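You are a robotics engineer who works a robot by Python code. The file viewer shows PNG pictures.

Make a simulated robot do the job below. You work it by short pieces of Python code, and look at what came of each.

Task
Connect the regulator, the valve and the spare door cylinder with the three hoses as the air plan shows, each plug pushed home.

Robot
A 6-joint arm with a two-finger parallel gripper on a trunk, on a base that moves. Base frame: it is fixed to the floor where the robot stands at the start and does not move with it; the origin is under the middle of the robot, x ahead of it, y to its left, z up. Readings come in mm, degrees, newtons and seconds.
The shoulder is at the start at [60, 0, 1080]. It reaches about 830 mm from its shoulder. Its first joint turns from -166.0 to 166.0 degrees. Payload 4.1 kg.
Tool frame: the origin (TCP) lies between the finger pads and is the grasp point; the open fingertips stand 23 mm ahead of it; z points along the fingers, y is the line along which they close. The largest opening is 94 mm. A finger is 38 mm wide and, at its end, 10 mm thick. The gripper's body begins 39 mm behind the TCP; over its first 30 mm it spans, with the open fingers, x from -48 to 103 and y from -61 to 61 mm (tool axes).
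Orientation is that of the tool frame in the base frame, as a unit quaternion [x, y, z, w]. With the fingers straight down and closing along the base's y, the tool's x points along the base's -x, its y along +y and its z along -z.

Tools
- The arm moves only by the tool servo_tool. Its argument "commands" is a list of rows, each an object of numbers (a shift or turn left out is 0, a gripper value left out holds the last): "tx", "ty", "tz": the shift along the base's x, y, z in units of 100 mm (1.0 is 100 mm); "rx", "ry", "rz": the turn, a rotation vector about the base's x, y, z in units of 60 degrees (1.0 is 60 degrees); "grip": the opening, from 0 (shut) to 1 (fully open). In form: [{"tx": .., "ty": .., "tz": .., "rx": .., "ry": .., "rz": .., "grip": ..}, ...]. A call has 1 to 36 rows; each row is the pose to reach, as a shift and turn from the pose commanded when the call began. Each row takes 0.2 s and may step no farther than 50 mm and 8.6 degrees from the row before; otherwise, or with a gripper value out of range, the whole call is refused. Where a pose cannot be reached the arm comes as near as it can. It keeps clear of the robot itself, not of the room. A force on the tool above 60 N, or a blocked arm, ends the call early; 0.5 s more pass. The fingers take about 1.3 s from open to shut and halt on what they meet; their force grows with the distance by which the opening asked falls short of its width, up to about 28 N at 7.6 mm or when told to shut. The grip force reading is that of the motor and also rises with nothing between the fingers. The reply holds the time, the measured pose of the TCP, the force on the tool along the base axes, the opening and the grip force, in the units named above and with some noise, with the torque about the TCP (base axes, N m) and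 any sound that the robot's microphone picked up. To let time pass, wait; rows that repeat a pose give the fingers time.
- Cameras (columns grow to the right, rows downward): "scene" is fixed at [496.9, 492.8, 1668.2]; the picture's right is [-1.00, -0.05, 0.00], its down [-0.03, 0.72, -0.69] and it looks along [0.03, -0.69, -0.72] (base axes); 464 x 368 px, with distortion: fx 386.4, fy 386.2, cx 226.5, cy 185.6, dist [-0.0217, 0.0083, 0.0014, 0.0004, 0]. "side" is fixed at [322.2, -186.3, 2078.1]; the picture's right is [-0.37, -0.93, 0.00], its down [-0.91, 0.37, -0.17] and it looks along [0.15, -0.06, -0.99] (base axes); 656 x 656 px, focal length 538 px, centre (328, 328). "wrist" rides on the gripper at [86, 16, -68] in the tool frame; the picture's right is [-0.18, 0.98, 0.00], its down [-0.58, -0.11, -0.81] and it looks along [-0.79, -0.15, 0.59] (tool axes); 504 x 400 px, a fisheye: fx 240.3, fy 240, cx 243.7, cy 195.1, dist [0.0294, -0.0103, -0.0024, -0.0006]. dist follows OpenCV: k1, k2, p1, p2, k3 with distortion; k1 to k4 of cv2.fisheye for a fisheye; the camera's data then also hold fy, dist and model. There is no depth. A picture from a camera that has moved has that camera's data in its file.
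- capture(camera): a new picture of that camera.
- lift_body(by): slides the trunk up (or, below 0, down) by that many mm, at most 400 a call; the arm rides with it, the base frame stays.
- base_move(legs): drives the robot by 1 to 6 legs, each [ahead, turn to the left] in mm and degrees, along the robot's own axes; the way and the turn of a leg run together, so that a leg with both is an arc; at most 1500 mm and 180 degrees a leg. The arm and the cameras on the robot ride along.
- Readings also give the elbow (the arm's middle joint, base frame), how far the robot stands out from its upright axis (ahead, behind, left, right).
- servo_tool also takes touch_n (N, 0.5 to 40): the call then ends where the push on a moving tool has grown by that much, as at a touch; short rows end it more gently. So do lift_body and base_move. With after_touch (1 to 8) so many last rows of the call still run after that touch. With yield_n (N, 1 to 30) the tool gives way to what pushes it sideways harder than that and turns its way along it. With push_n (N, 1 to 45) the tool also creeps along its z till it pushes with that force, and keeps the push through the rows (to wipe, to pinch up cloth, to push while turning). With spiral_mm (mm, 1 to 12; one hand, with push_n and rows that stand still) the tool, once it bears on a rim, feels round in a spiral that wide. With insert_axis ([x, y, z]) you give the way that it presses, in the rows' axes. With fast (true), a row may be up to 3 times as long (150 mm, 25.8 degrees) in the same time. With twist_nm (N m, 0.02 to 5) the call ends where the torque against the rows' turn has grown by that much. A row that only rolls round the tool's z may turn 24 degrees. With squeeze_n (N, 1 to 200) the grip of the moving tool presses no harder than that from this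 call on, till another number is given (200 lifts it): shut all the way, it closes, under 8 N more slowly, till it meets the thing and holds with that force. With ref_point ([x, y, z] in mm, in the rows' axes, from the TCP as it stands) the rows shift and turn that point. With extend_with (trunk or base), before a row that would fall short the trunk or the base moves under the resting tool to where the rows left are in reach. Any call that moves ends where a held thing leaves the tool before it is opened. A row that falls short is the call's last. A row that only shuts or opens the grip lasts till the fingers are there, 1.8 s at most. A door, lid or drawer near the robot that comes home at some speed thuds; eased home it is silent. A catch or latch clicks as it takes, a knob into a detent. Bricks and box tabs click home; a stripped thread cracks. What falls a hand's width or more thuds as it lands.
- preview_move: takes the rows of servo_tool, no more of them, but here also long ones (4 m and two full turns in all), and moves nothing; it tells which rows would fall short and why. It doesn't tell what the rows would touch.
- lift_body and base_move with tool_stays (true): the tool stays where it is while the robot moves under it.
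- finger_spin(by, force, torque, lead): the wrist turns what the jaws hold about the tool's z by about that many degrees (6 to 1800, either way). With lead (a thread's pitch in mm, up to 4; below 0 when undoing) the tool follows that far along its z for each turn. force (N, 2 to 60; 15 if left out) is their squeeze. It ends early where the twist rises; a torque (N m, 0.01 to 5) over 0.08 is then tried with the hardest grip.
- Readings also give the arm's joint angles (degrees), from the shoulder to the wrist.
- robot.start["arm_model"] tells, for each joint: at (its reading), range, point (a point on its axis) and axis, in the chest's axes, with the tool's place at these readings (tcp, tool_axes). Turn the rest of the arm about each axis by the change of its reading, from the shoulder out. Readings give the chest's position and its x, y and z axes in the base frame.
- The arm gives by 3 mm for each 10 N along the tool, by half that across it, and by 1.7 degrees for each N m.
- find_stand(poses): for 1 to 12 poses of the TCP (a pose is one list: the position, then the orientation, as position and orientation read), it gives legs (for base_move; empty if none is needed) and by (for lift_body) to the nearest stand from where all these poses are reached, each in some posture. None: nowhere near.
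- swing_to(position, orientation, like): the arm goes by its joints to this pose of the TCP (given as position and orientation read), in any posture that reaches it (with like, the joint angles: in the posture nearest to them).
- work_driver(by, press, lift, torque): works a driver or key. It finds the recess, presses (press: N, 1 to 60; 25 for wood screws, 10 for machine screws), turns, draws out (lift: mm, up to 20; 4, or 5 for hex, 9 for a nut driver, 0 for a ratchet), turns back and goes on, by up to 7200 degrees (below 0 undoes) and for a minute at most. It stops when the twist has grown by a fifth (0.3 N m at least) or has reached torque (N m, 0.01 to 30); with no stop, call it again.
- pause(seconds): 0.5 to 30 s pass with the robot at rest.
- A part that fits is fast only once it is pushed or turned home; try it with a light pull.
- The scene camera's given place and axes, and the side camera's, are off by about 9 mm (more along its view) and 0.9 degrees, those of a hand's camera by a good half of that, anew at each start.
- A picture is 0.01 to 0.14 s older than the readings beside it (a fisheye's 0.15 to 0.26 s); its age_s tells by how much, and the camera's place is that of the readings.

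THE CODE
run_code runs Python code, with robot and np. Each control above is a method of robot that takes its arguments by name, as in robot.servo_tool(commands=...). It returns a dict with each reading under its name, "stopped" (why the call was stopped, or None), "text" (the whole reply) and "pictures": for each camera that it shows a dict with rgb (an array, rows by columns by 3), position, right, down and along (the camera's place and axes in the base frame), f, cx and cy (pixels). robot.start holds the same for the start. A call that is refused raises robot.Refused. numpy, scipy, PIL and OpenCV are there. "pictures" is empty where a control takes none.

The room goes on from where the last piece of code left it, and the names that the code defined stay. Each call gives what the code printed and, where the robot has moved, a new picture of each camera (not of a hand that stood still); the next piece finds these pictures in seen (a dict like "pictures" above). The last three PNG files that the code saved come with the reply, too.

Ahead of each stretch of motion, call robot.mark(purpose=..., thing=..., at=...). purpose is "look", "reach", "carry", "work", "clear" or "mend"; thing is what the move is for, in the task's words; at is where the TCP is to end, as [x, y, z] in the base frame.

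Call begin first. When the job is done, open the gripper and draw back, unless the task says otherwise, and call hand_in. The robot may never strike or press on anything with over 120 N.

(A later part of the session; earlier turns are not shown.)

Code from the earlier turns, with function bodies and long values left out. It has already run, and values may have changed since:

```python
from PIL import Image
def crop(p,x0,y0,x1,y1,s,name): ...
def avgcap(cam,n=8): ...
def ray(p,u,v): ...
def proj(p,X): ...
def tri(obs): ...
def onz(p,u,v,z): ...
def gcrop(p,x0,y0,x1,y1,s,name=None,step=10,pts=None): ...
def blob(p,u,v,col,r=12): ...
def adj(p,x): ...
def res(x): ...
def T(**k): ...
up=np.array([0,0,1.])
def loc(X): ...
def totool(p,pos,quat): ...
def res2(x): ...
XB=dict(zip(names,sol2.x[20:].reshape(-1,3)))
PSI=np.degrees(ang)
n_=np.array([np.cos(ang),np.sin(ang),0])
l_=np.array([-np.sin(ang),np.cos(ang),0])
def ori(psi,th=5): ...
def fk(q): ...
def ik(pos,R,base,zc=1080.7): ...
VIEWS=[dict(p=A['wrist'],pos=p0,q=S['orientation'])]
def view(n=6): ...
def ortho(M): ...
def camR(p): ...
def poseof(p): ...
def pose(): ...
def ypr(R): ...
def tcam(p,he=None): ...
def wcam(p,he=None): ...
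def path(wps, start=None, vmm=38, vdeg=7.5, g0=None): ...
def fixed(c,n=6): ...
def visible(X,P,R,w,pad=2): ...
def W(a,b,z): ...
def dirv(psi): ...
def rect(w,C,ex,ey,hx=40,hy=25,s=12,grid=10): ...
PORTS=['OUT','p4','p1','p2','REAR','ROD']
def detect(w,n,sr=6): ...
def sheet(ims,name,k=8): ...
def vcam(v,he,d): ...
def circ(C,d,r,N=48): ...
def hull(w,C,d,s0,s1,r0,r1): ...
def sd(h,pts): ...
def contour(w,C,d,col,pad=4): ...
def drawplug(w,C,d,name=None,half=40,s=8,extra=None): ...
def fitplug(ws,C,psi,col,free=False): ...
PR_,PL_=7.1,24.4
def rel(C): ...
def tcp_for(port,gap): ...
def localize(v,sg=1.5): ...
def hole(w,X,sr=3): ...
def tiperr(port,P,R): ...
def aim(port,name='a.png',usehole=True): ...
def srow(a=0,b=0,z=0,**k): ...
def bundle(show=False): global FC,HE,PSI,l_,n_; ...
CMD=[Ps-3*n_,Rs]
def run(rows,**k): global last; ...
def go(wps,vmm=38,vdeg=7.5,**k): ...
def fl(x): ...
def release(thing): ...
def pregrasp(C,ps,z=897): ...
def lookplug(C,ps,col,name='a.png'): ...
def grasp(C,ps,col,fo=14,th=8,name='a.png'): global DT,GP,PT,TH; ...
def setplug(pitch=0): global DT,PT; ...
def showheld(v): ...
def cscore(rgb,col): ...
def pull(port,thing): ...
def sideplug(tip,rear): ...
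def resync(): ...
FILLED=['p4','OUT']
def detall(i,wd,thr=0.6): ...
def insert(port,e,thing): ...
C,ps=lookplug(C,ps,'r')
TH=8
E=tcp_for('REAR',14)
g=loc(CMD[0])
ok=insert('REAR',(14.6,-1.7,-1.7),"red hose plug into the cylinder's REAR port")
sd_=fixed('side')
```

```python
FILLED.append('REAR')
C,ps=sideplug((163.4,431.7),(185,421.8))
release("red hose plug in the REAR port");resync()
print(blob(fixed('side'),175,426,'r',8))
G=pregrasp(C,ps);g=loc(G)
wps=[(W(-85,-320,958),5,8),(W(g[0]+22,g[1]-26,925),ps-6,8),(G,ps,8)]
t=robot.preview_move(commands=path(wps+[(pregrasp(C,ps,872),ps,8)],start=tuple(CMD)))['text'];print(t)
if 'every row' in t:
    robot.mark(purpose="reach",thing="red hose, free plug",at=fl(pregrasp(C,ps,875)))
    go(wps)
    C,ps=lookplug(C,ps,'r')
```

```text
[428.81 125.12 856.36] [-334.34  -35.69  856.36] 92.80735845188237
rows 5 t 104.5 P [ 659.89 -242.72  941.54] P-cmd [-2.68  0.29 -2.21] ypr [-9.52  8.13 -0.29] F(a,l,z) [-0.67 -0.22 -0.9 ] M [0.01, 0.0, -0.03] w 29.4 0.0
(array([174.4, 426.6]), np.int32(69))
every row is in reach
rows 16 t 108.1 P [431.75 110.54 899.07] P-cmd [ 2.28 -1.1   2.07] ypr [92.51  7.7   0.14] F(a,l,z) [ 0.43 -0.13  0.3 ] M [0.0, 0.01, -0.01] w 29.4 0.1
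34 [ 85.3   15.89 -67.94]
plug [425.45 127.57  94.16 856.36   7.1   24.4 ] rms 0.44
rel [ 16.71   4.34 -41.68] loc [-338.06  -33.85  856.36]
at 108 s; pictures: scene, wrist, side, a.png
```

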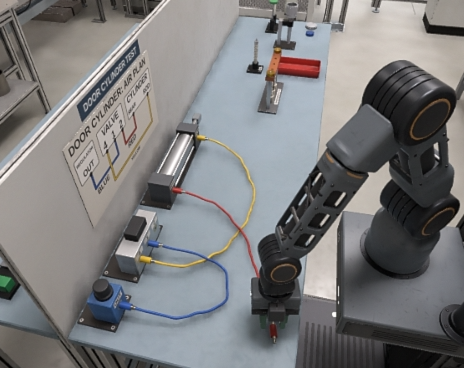

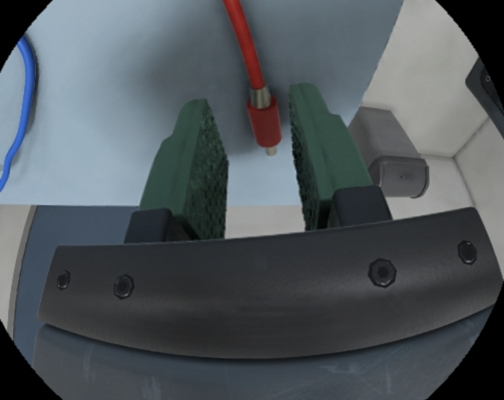

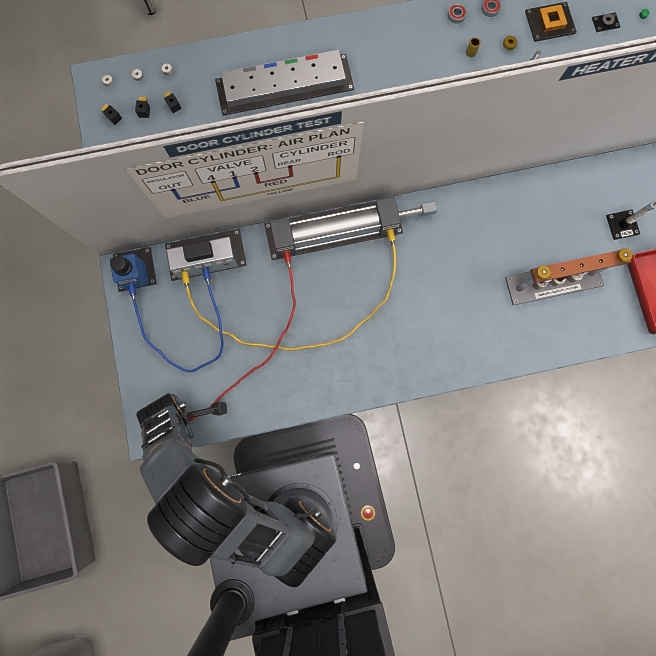

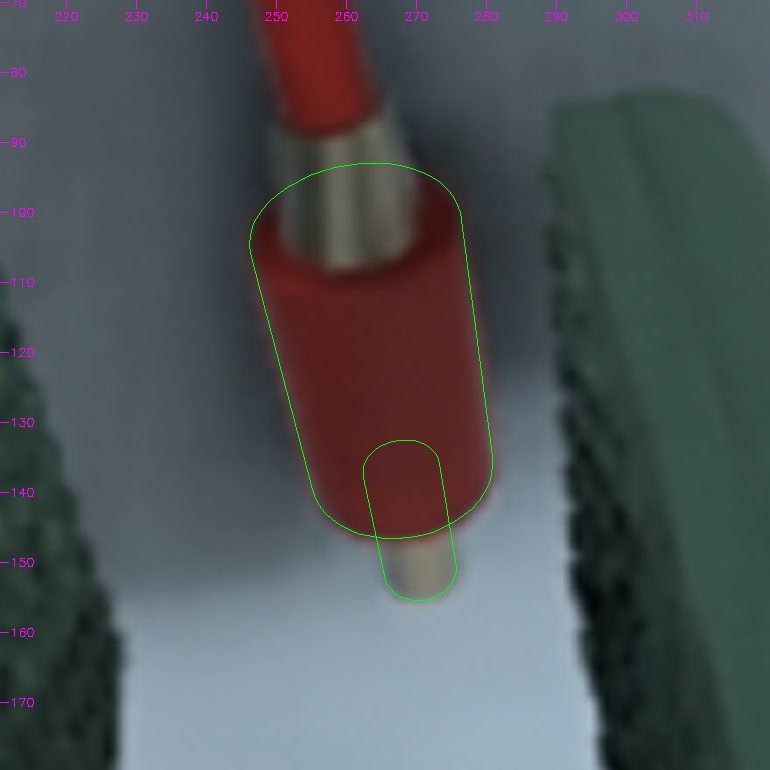

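```python
grasp(C,ps,'r',13.5,8)
```

```text
rows 10 t 110.4 P [427.96 113.82 875.56] P-cmd [0. 0. 0.] ypr [93.78  7.73  0.04] F(a,l,z) [-0.02  0.1   1.8 ] M [-0.01, 0.0, 0.02] w 29.4 0.2
   > stopped in row 8: the force on the tool changed by as much as was asked; the commanded pose now lies on the row's line, as far along as the tool got
35 [ 86.01  15.51 -68.12]
plug [426.24 126.25  94.21 856.36   7.1   24.4 ] rms 0.78
rel [ 12.13  -0.69 -18.24]
rows 2 t 111.4 P [427.96 113.86 875.54] P-cmd [ 1.52 -0.25  0.35] ypr [93.79  7.71  0.03] F(a,l,z) [ 0.72 -0.08 -0.8 ] M [-0.06, -0.03, -0.01] w 13.7 27.9
36 [ 86.2   15.43 -68.03]
at 111 s; pictures: scene, wrist, side, a.png
```

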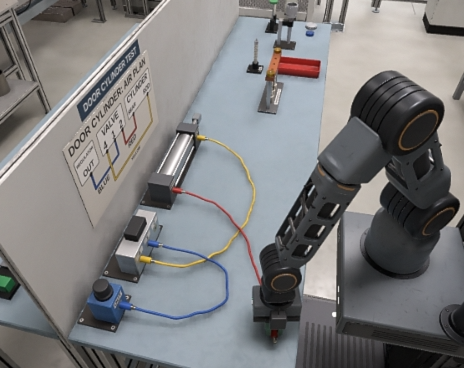

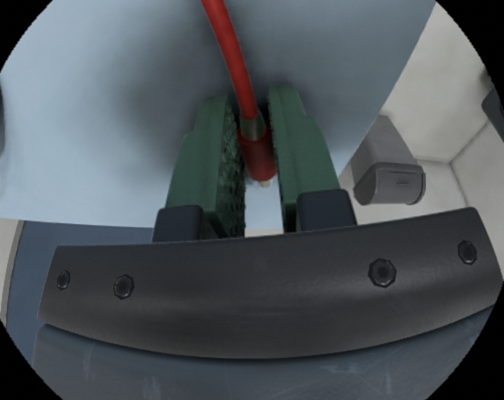

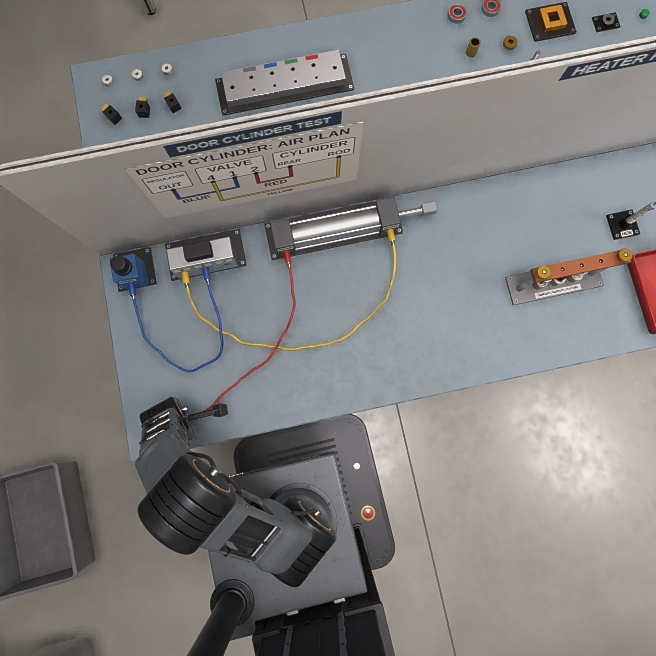

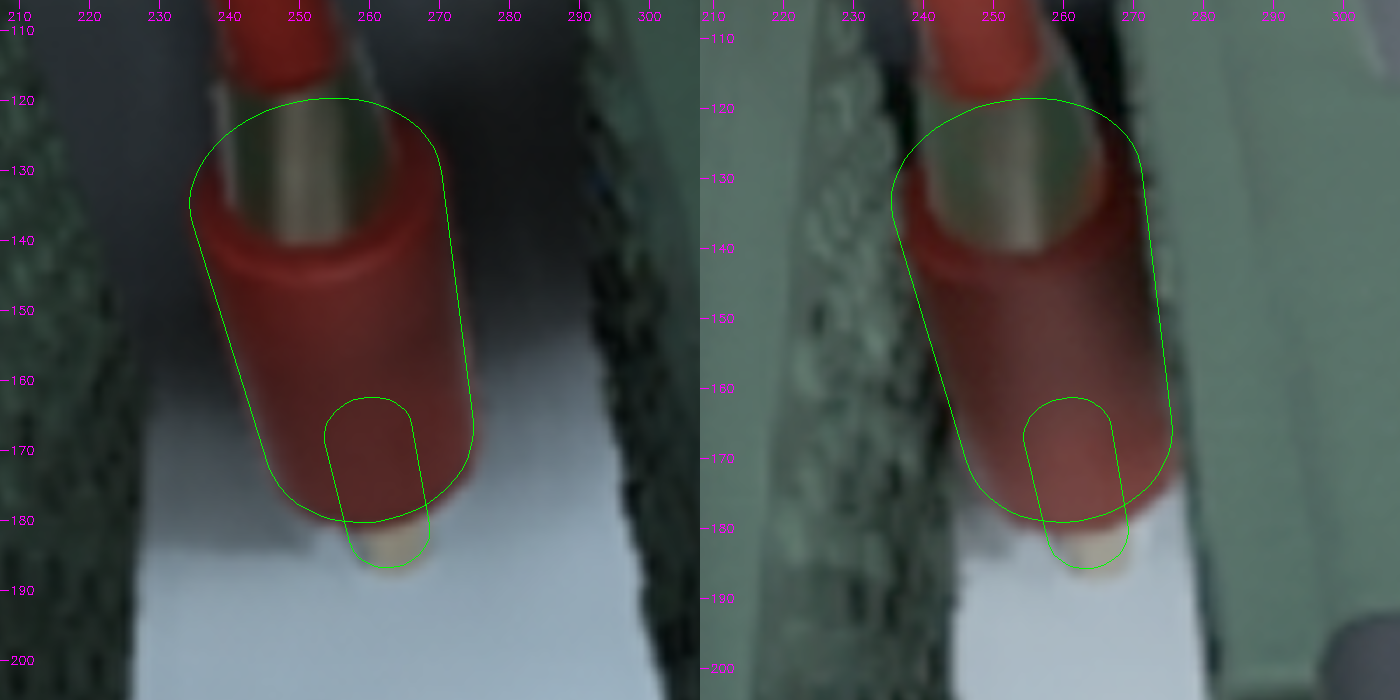

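```python
GP=np.array([13.2,0.0,-18.7]);TH=7.75;setplug();resync()
E=tcp_for('p2',14);print(loc(E));g=loc(CMD[0])
robot.mark(purpose="carry",thing="red hose plug to valve port 2",at=fl(E))
go([(W(g[0]+10,g[1]-6,905),90,TH),(W(-205,-150,950),42,TH),(W(-95,-216,924),PSI+3,TH),(E,PSI,TH)],vmm=30,vdeg=7)
e=aim('p2')
```

```text
[ -52.33 -218.18  912.35]
rows 19 t 115.7 P [ 674.44 -101.39  914.05] P-cmd [-1.02  1.5   1.7 ] ypr [-9.78  7.78  0.05] F(a,l,z) [-0.54  0.21 -0.8 ] M [0.01, -0.04, 0.0] w 13.7 28.1
37 [ 84.89  13.1  -67.07]
loc ['cFL'] [ 0.7   0.64 -0.12  0.02 -0.01  0.03] max px 0.05
hole 0.87 [ 0.02  0.1  -0.5 ]
loc ['cFL', 'p2'] [ 0.86  0.53  0.22  0.12 -0.01 -0.01] max px 0.17
port - tip (a,l,z) [14.02 -0.74 -1.48] plug yaw,pitch off [0.06 0.02]
at 116 s; pictures: scene, wrist, side, a.png
```

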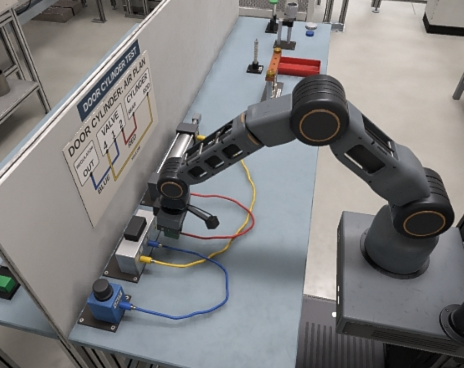

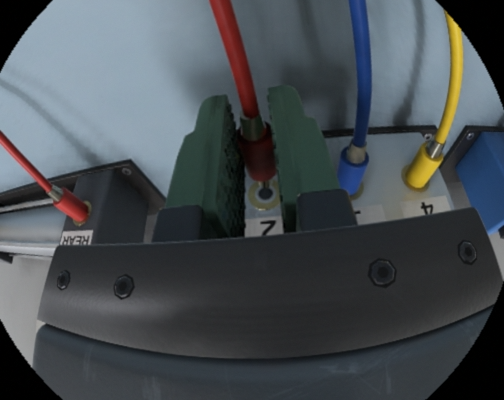

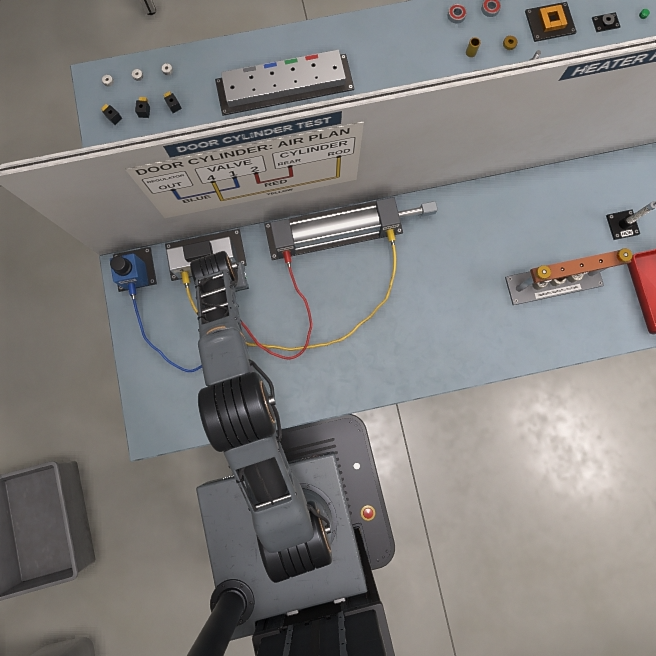

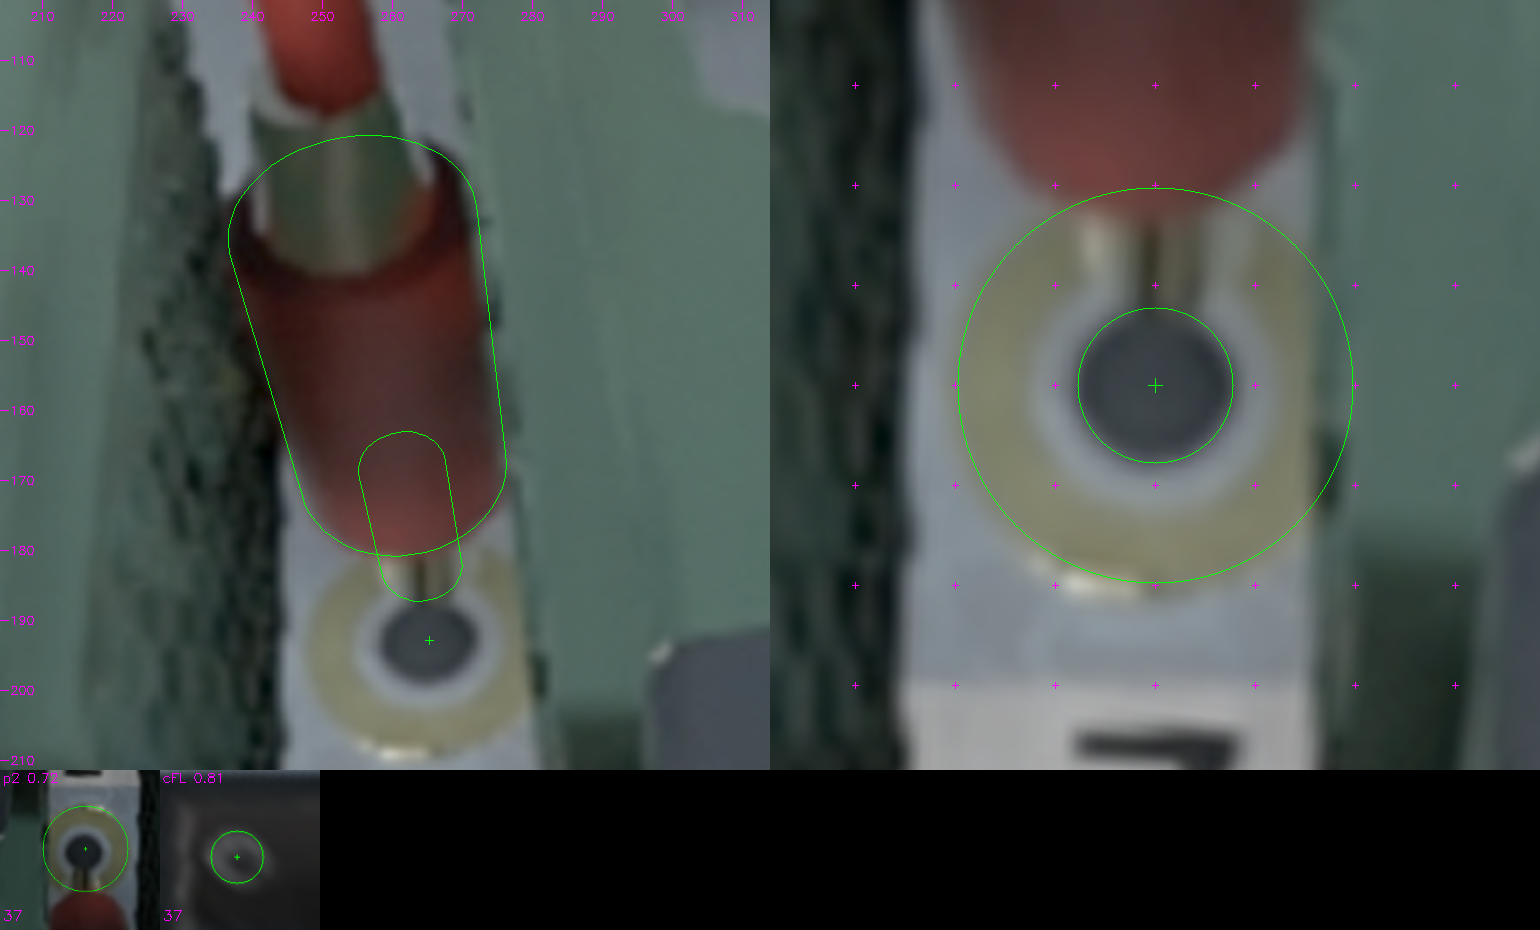

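```python
ok=insert('p2',(14.0,-0.8,-1.4),"red hose plug into valve port 2");print(ok)
if ok: pull('p2',"light pull on the red plug in valve port 2")
v=view();Image.fromarray(np.hstack([showheld(v),showheld(VIEWS[11])])).save('a.png')
```

```text
rows 6 t 117.3 P [ 689.74 -106.43  911.94] P-cmd [-1.35 -0.02  1.  ] ypr [-9.89  7.83  0.06] F(a,l,z) [-2.48 -0.94  2.8 ] M [-0.04, -0.02, -0.06] w 13.7 27.4
rows 18 t 121.1 P [ 700.92 -107.5   911.97] P-cmd [0. 0. 0.] ypr [-10.14   7.19   0.09] F(a,l,z) [-6.   -0.53  1.7 ] M [0.03, 0.12, -0.02] w 13.7 27.9
   > heard: snap
   > stopped in row 17: the force on the tool changed by as much as was asked; the commanded pose now lies on the row's line, as far along as the tool got
True
rows 3 t 121.7 P [ 700.17 -106.73  911.93] P-cmd [ 2.41  0.23 -0.04] ypr [-10.12   8.08   0.23] F(a,l,z) [ 4.77 -0.59  0.6 ] M [-0.04, -0.03, -0.04] w 13.7 28.2
38 [ 87.53  15.74 -69.3 ]
at 122 s; pictures: scene, wrist, side, a.png
```

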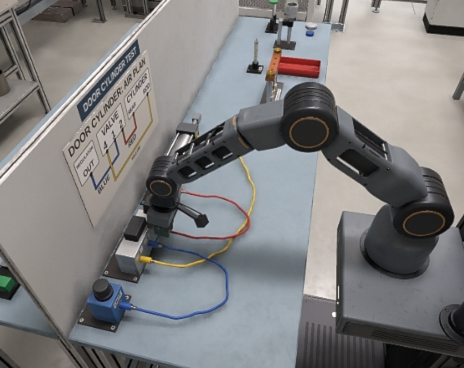

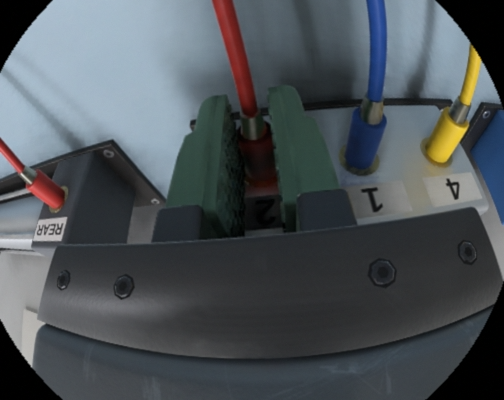

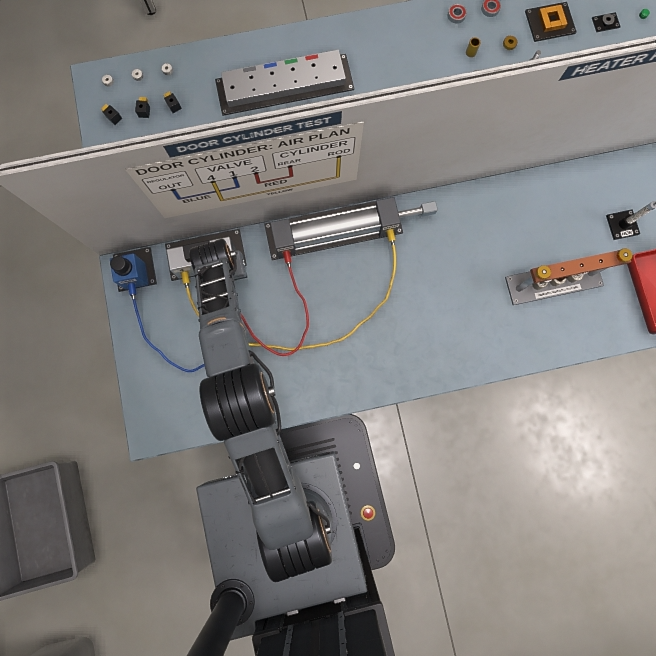

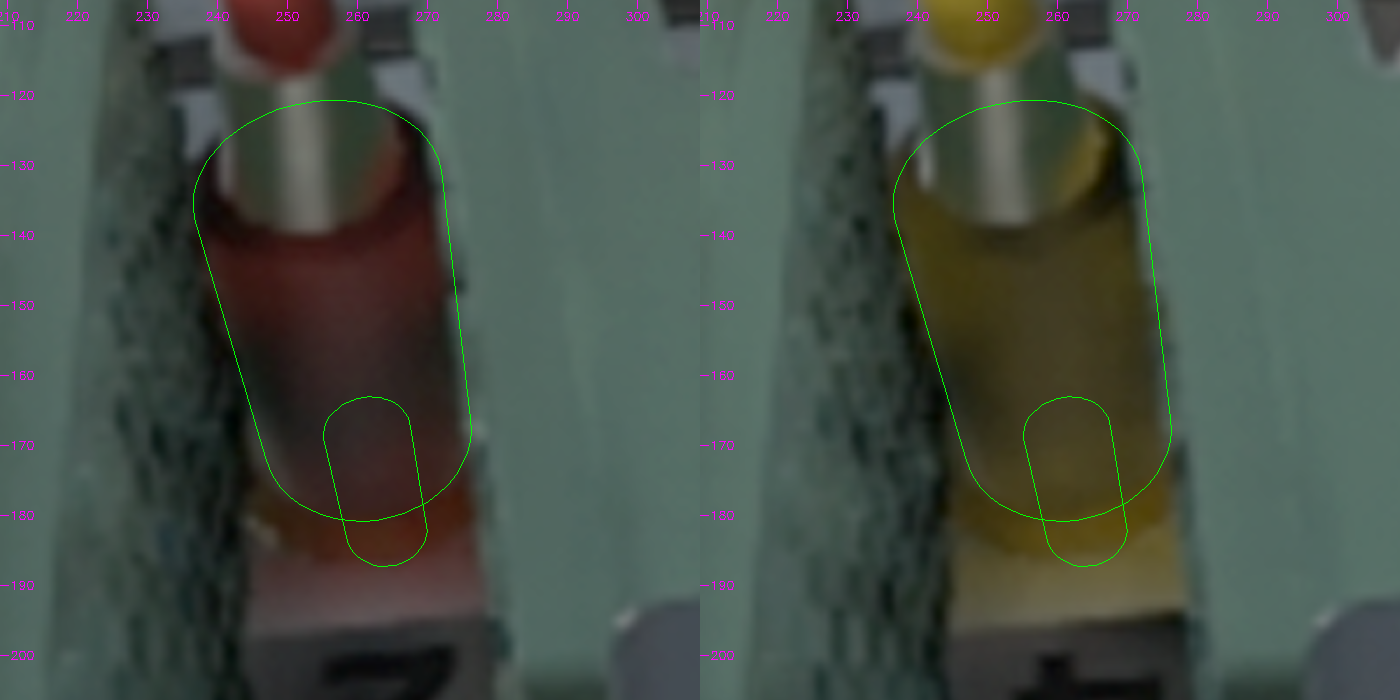

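```python
release("red hose plug in valve port 2");resync()
E=W(-250,-218,1070)
robot.mark(purpose="clear",thing="hoses and valve",at=fl(E))
go([(W(-70,-218,990),PSI,8,0.5),(E,PSI,8,1.0)])
v=view();w=wcam(v['p']);gcrop(w,0,0,504,260,3,'a.png',step=50)
sd_=fixed('side');sc_=fixed('scene')
ims=[]
for p in PORTS:
    ims.append(np.vstack([drawplug(c,XB[p]-(PL_/2+0.8)*n_,n_,half=15,s=8) for c in(sd_,sc_)]))
Image.fromarray(np.hstack(ims)).save('b.png')
im=rect(sc_,W(88,-300,1120),-l_,-up,260,150,1.5,0);im2=rect(sd_,W(88,-300,1120),-l_,-up,260,150,1.5,0)
Image.fromarray(np.hstack([im,im2])).save('c.png')
```

```text
rows 5 t 123.2 P [ 691.28 -106.93  941.28] P-cmd [ 1.4  -1.35 -0.69] ypr [-9.83  7.77  0.13] F(a,l,z) [-0.07  1.    0.2 ] M [0.01, 0.02, -0.01] w 29.8 0.1
rows 8 t 125.3 P [ 479.96  -69.06 1071.96] P-cmd [-0.77 -0.14  1.96] ypr [-9.69  8.43 -0.11] F(a,l,z) [ 0.71 -0.59  0.8 ] M [0.02, 0.02, -0.01] w 93.5 0.0
39 [ 84.03  15.25 -68.45]
at 125 s; pictures: scene, wrist, side, a.png, b.png, c.png
```

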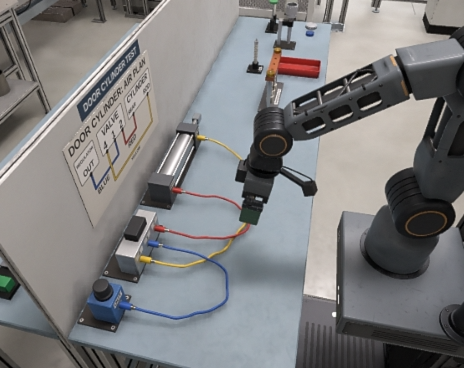

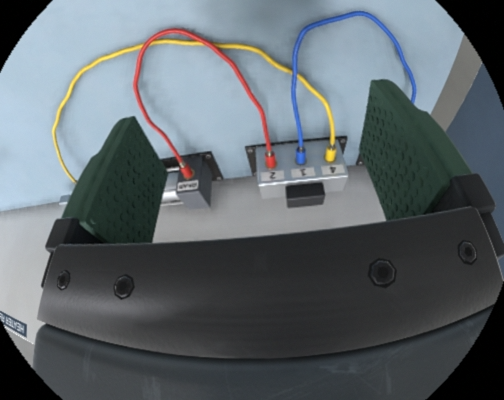

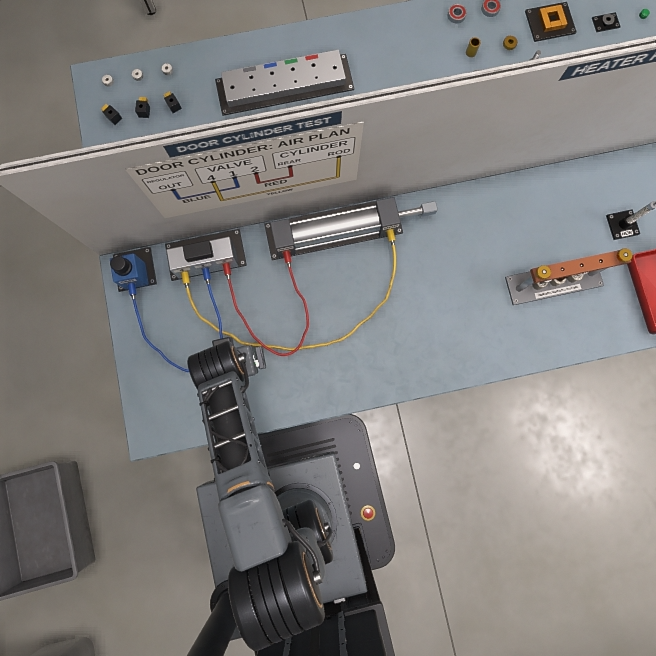

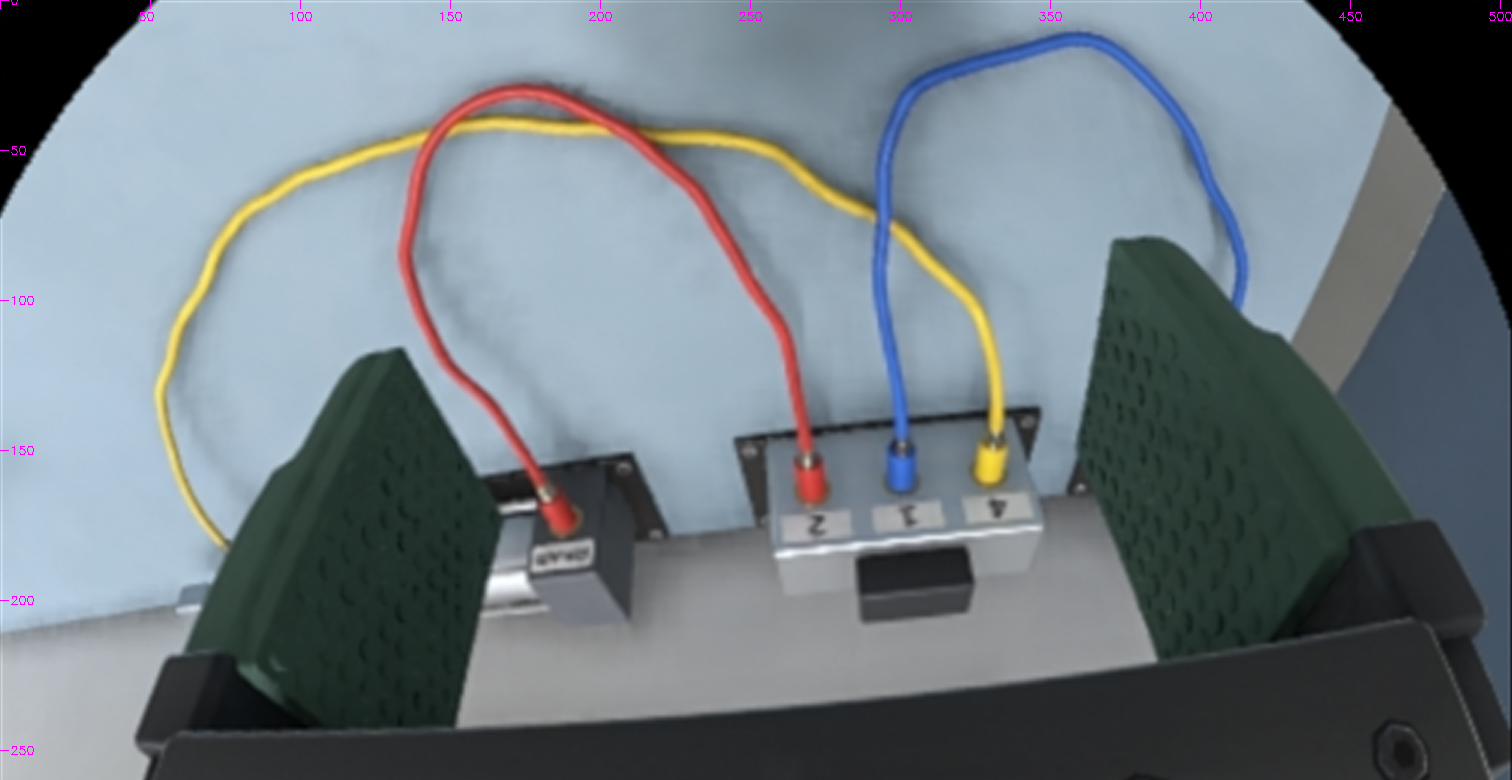

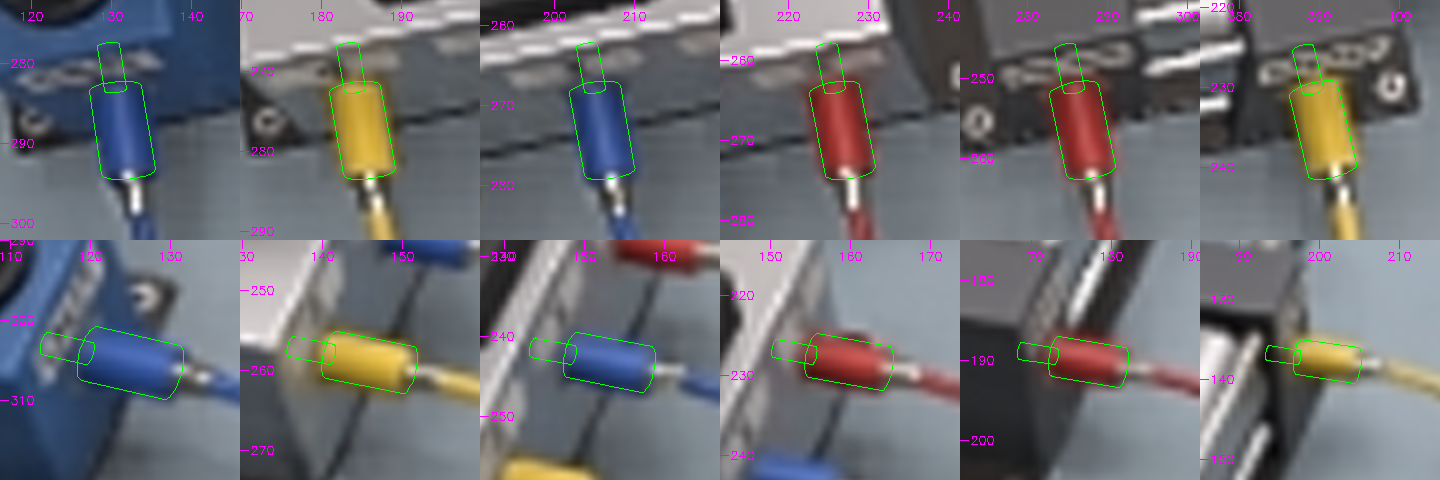

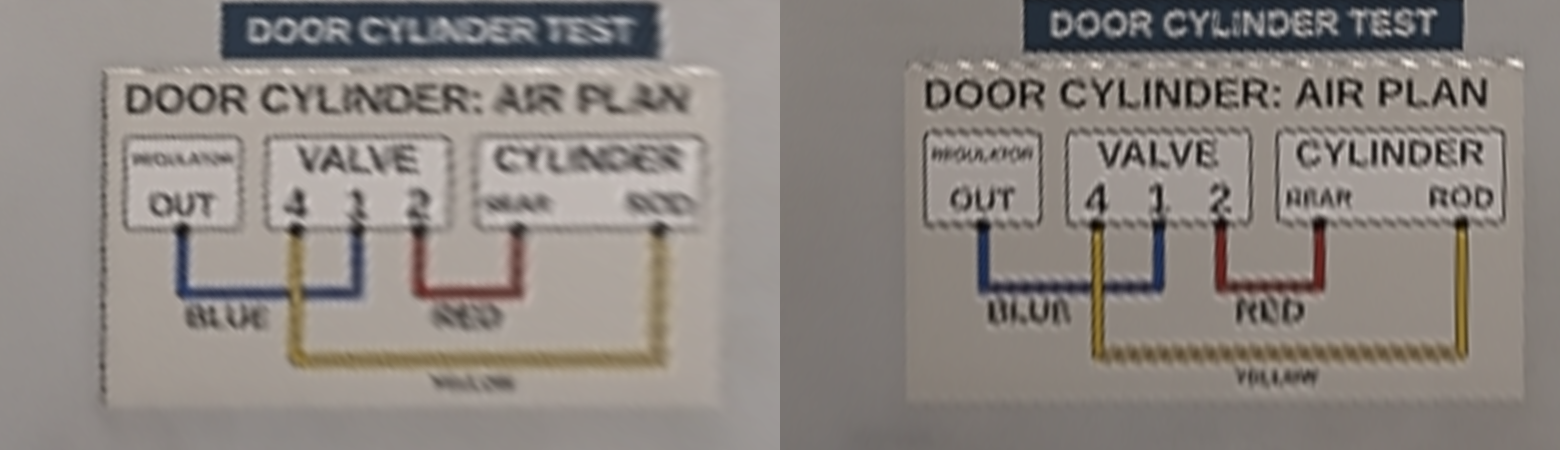

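Request:
hand_in()

```text
Handed in.
```

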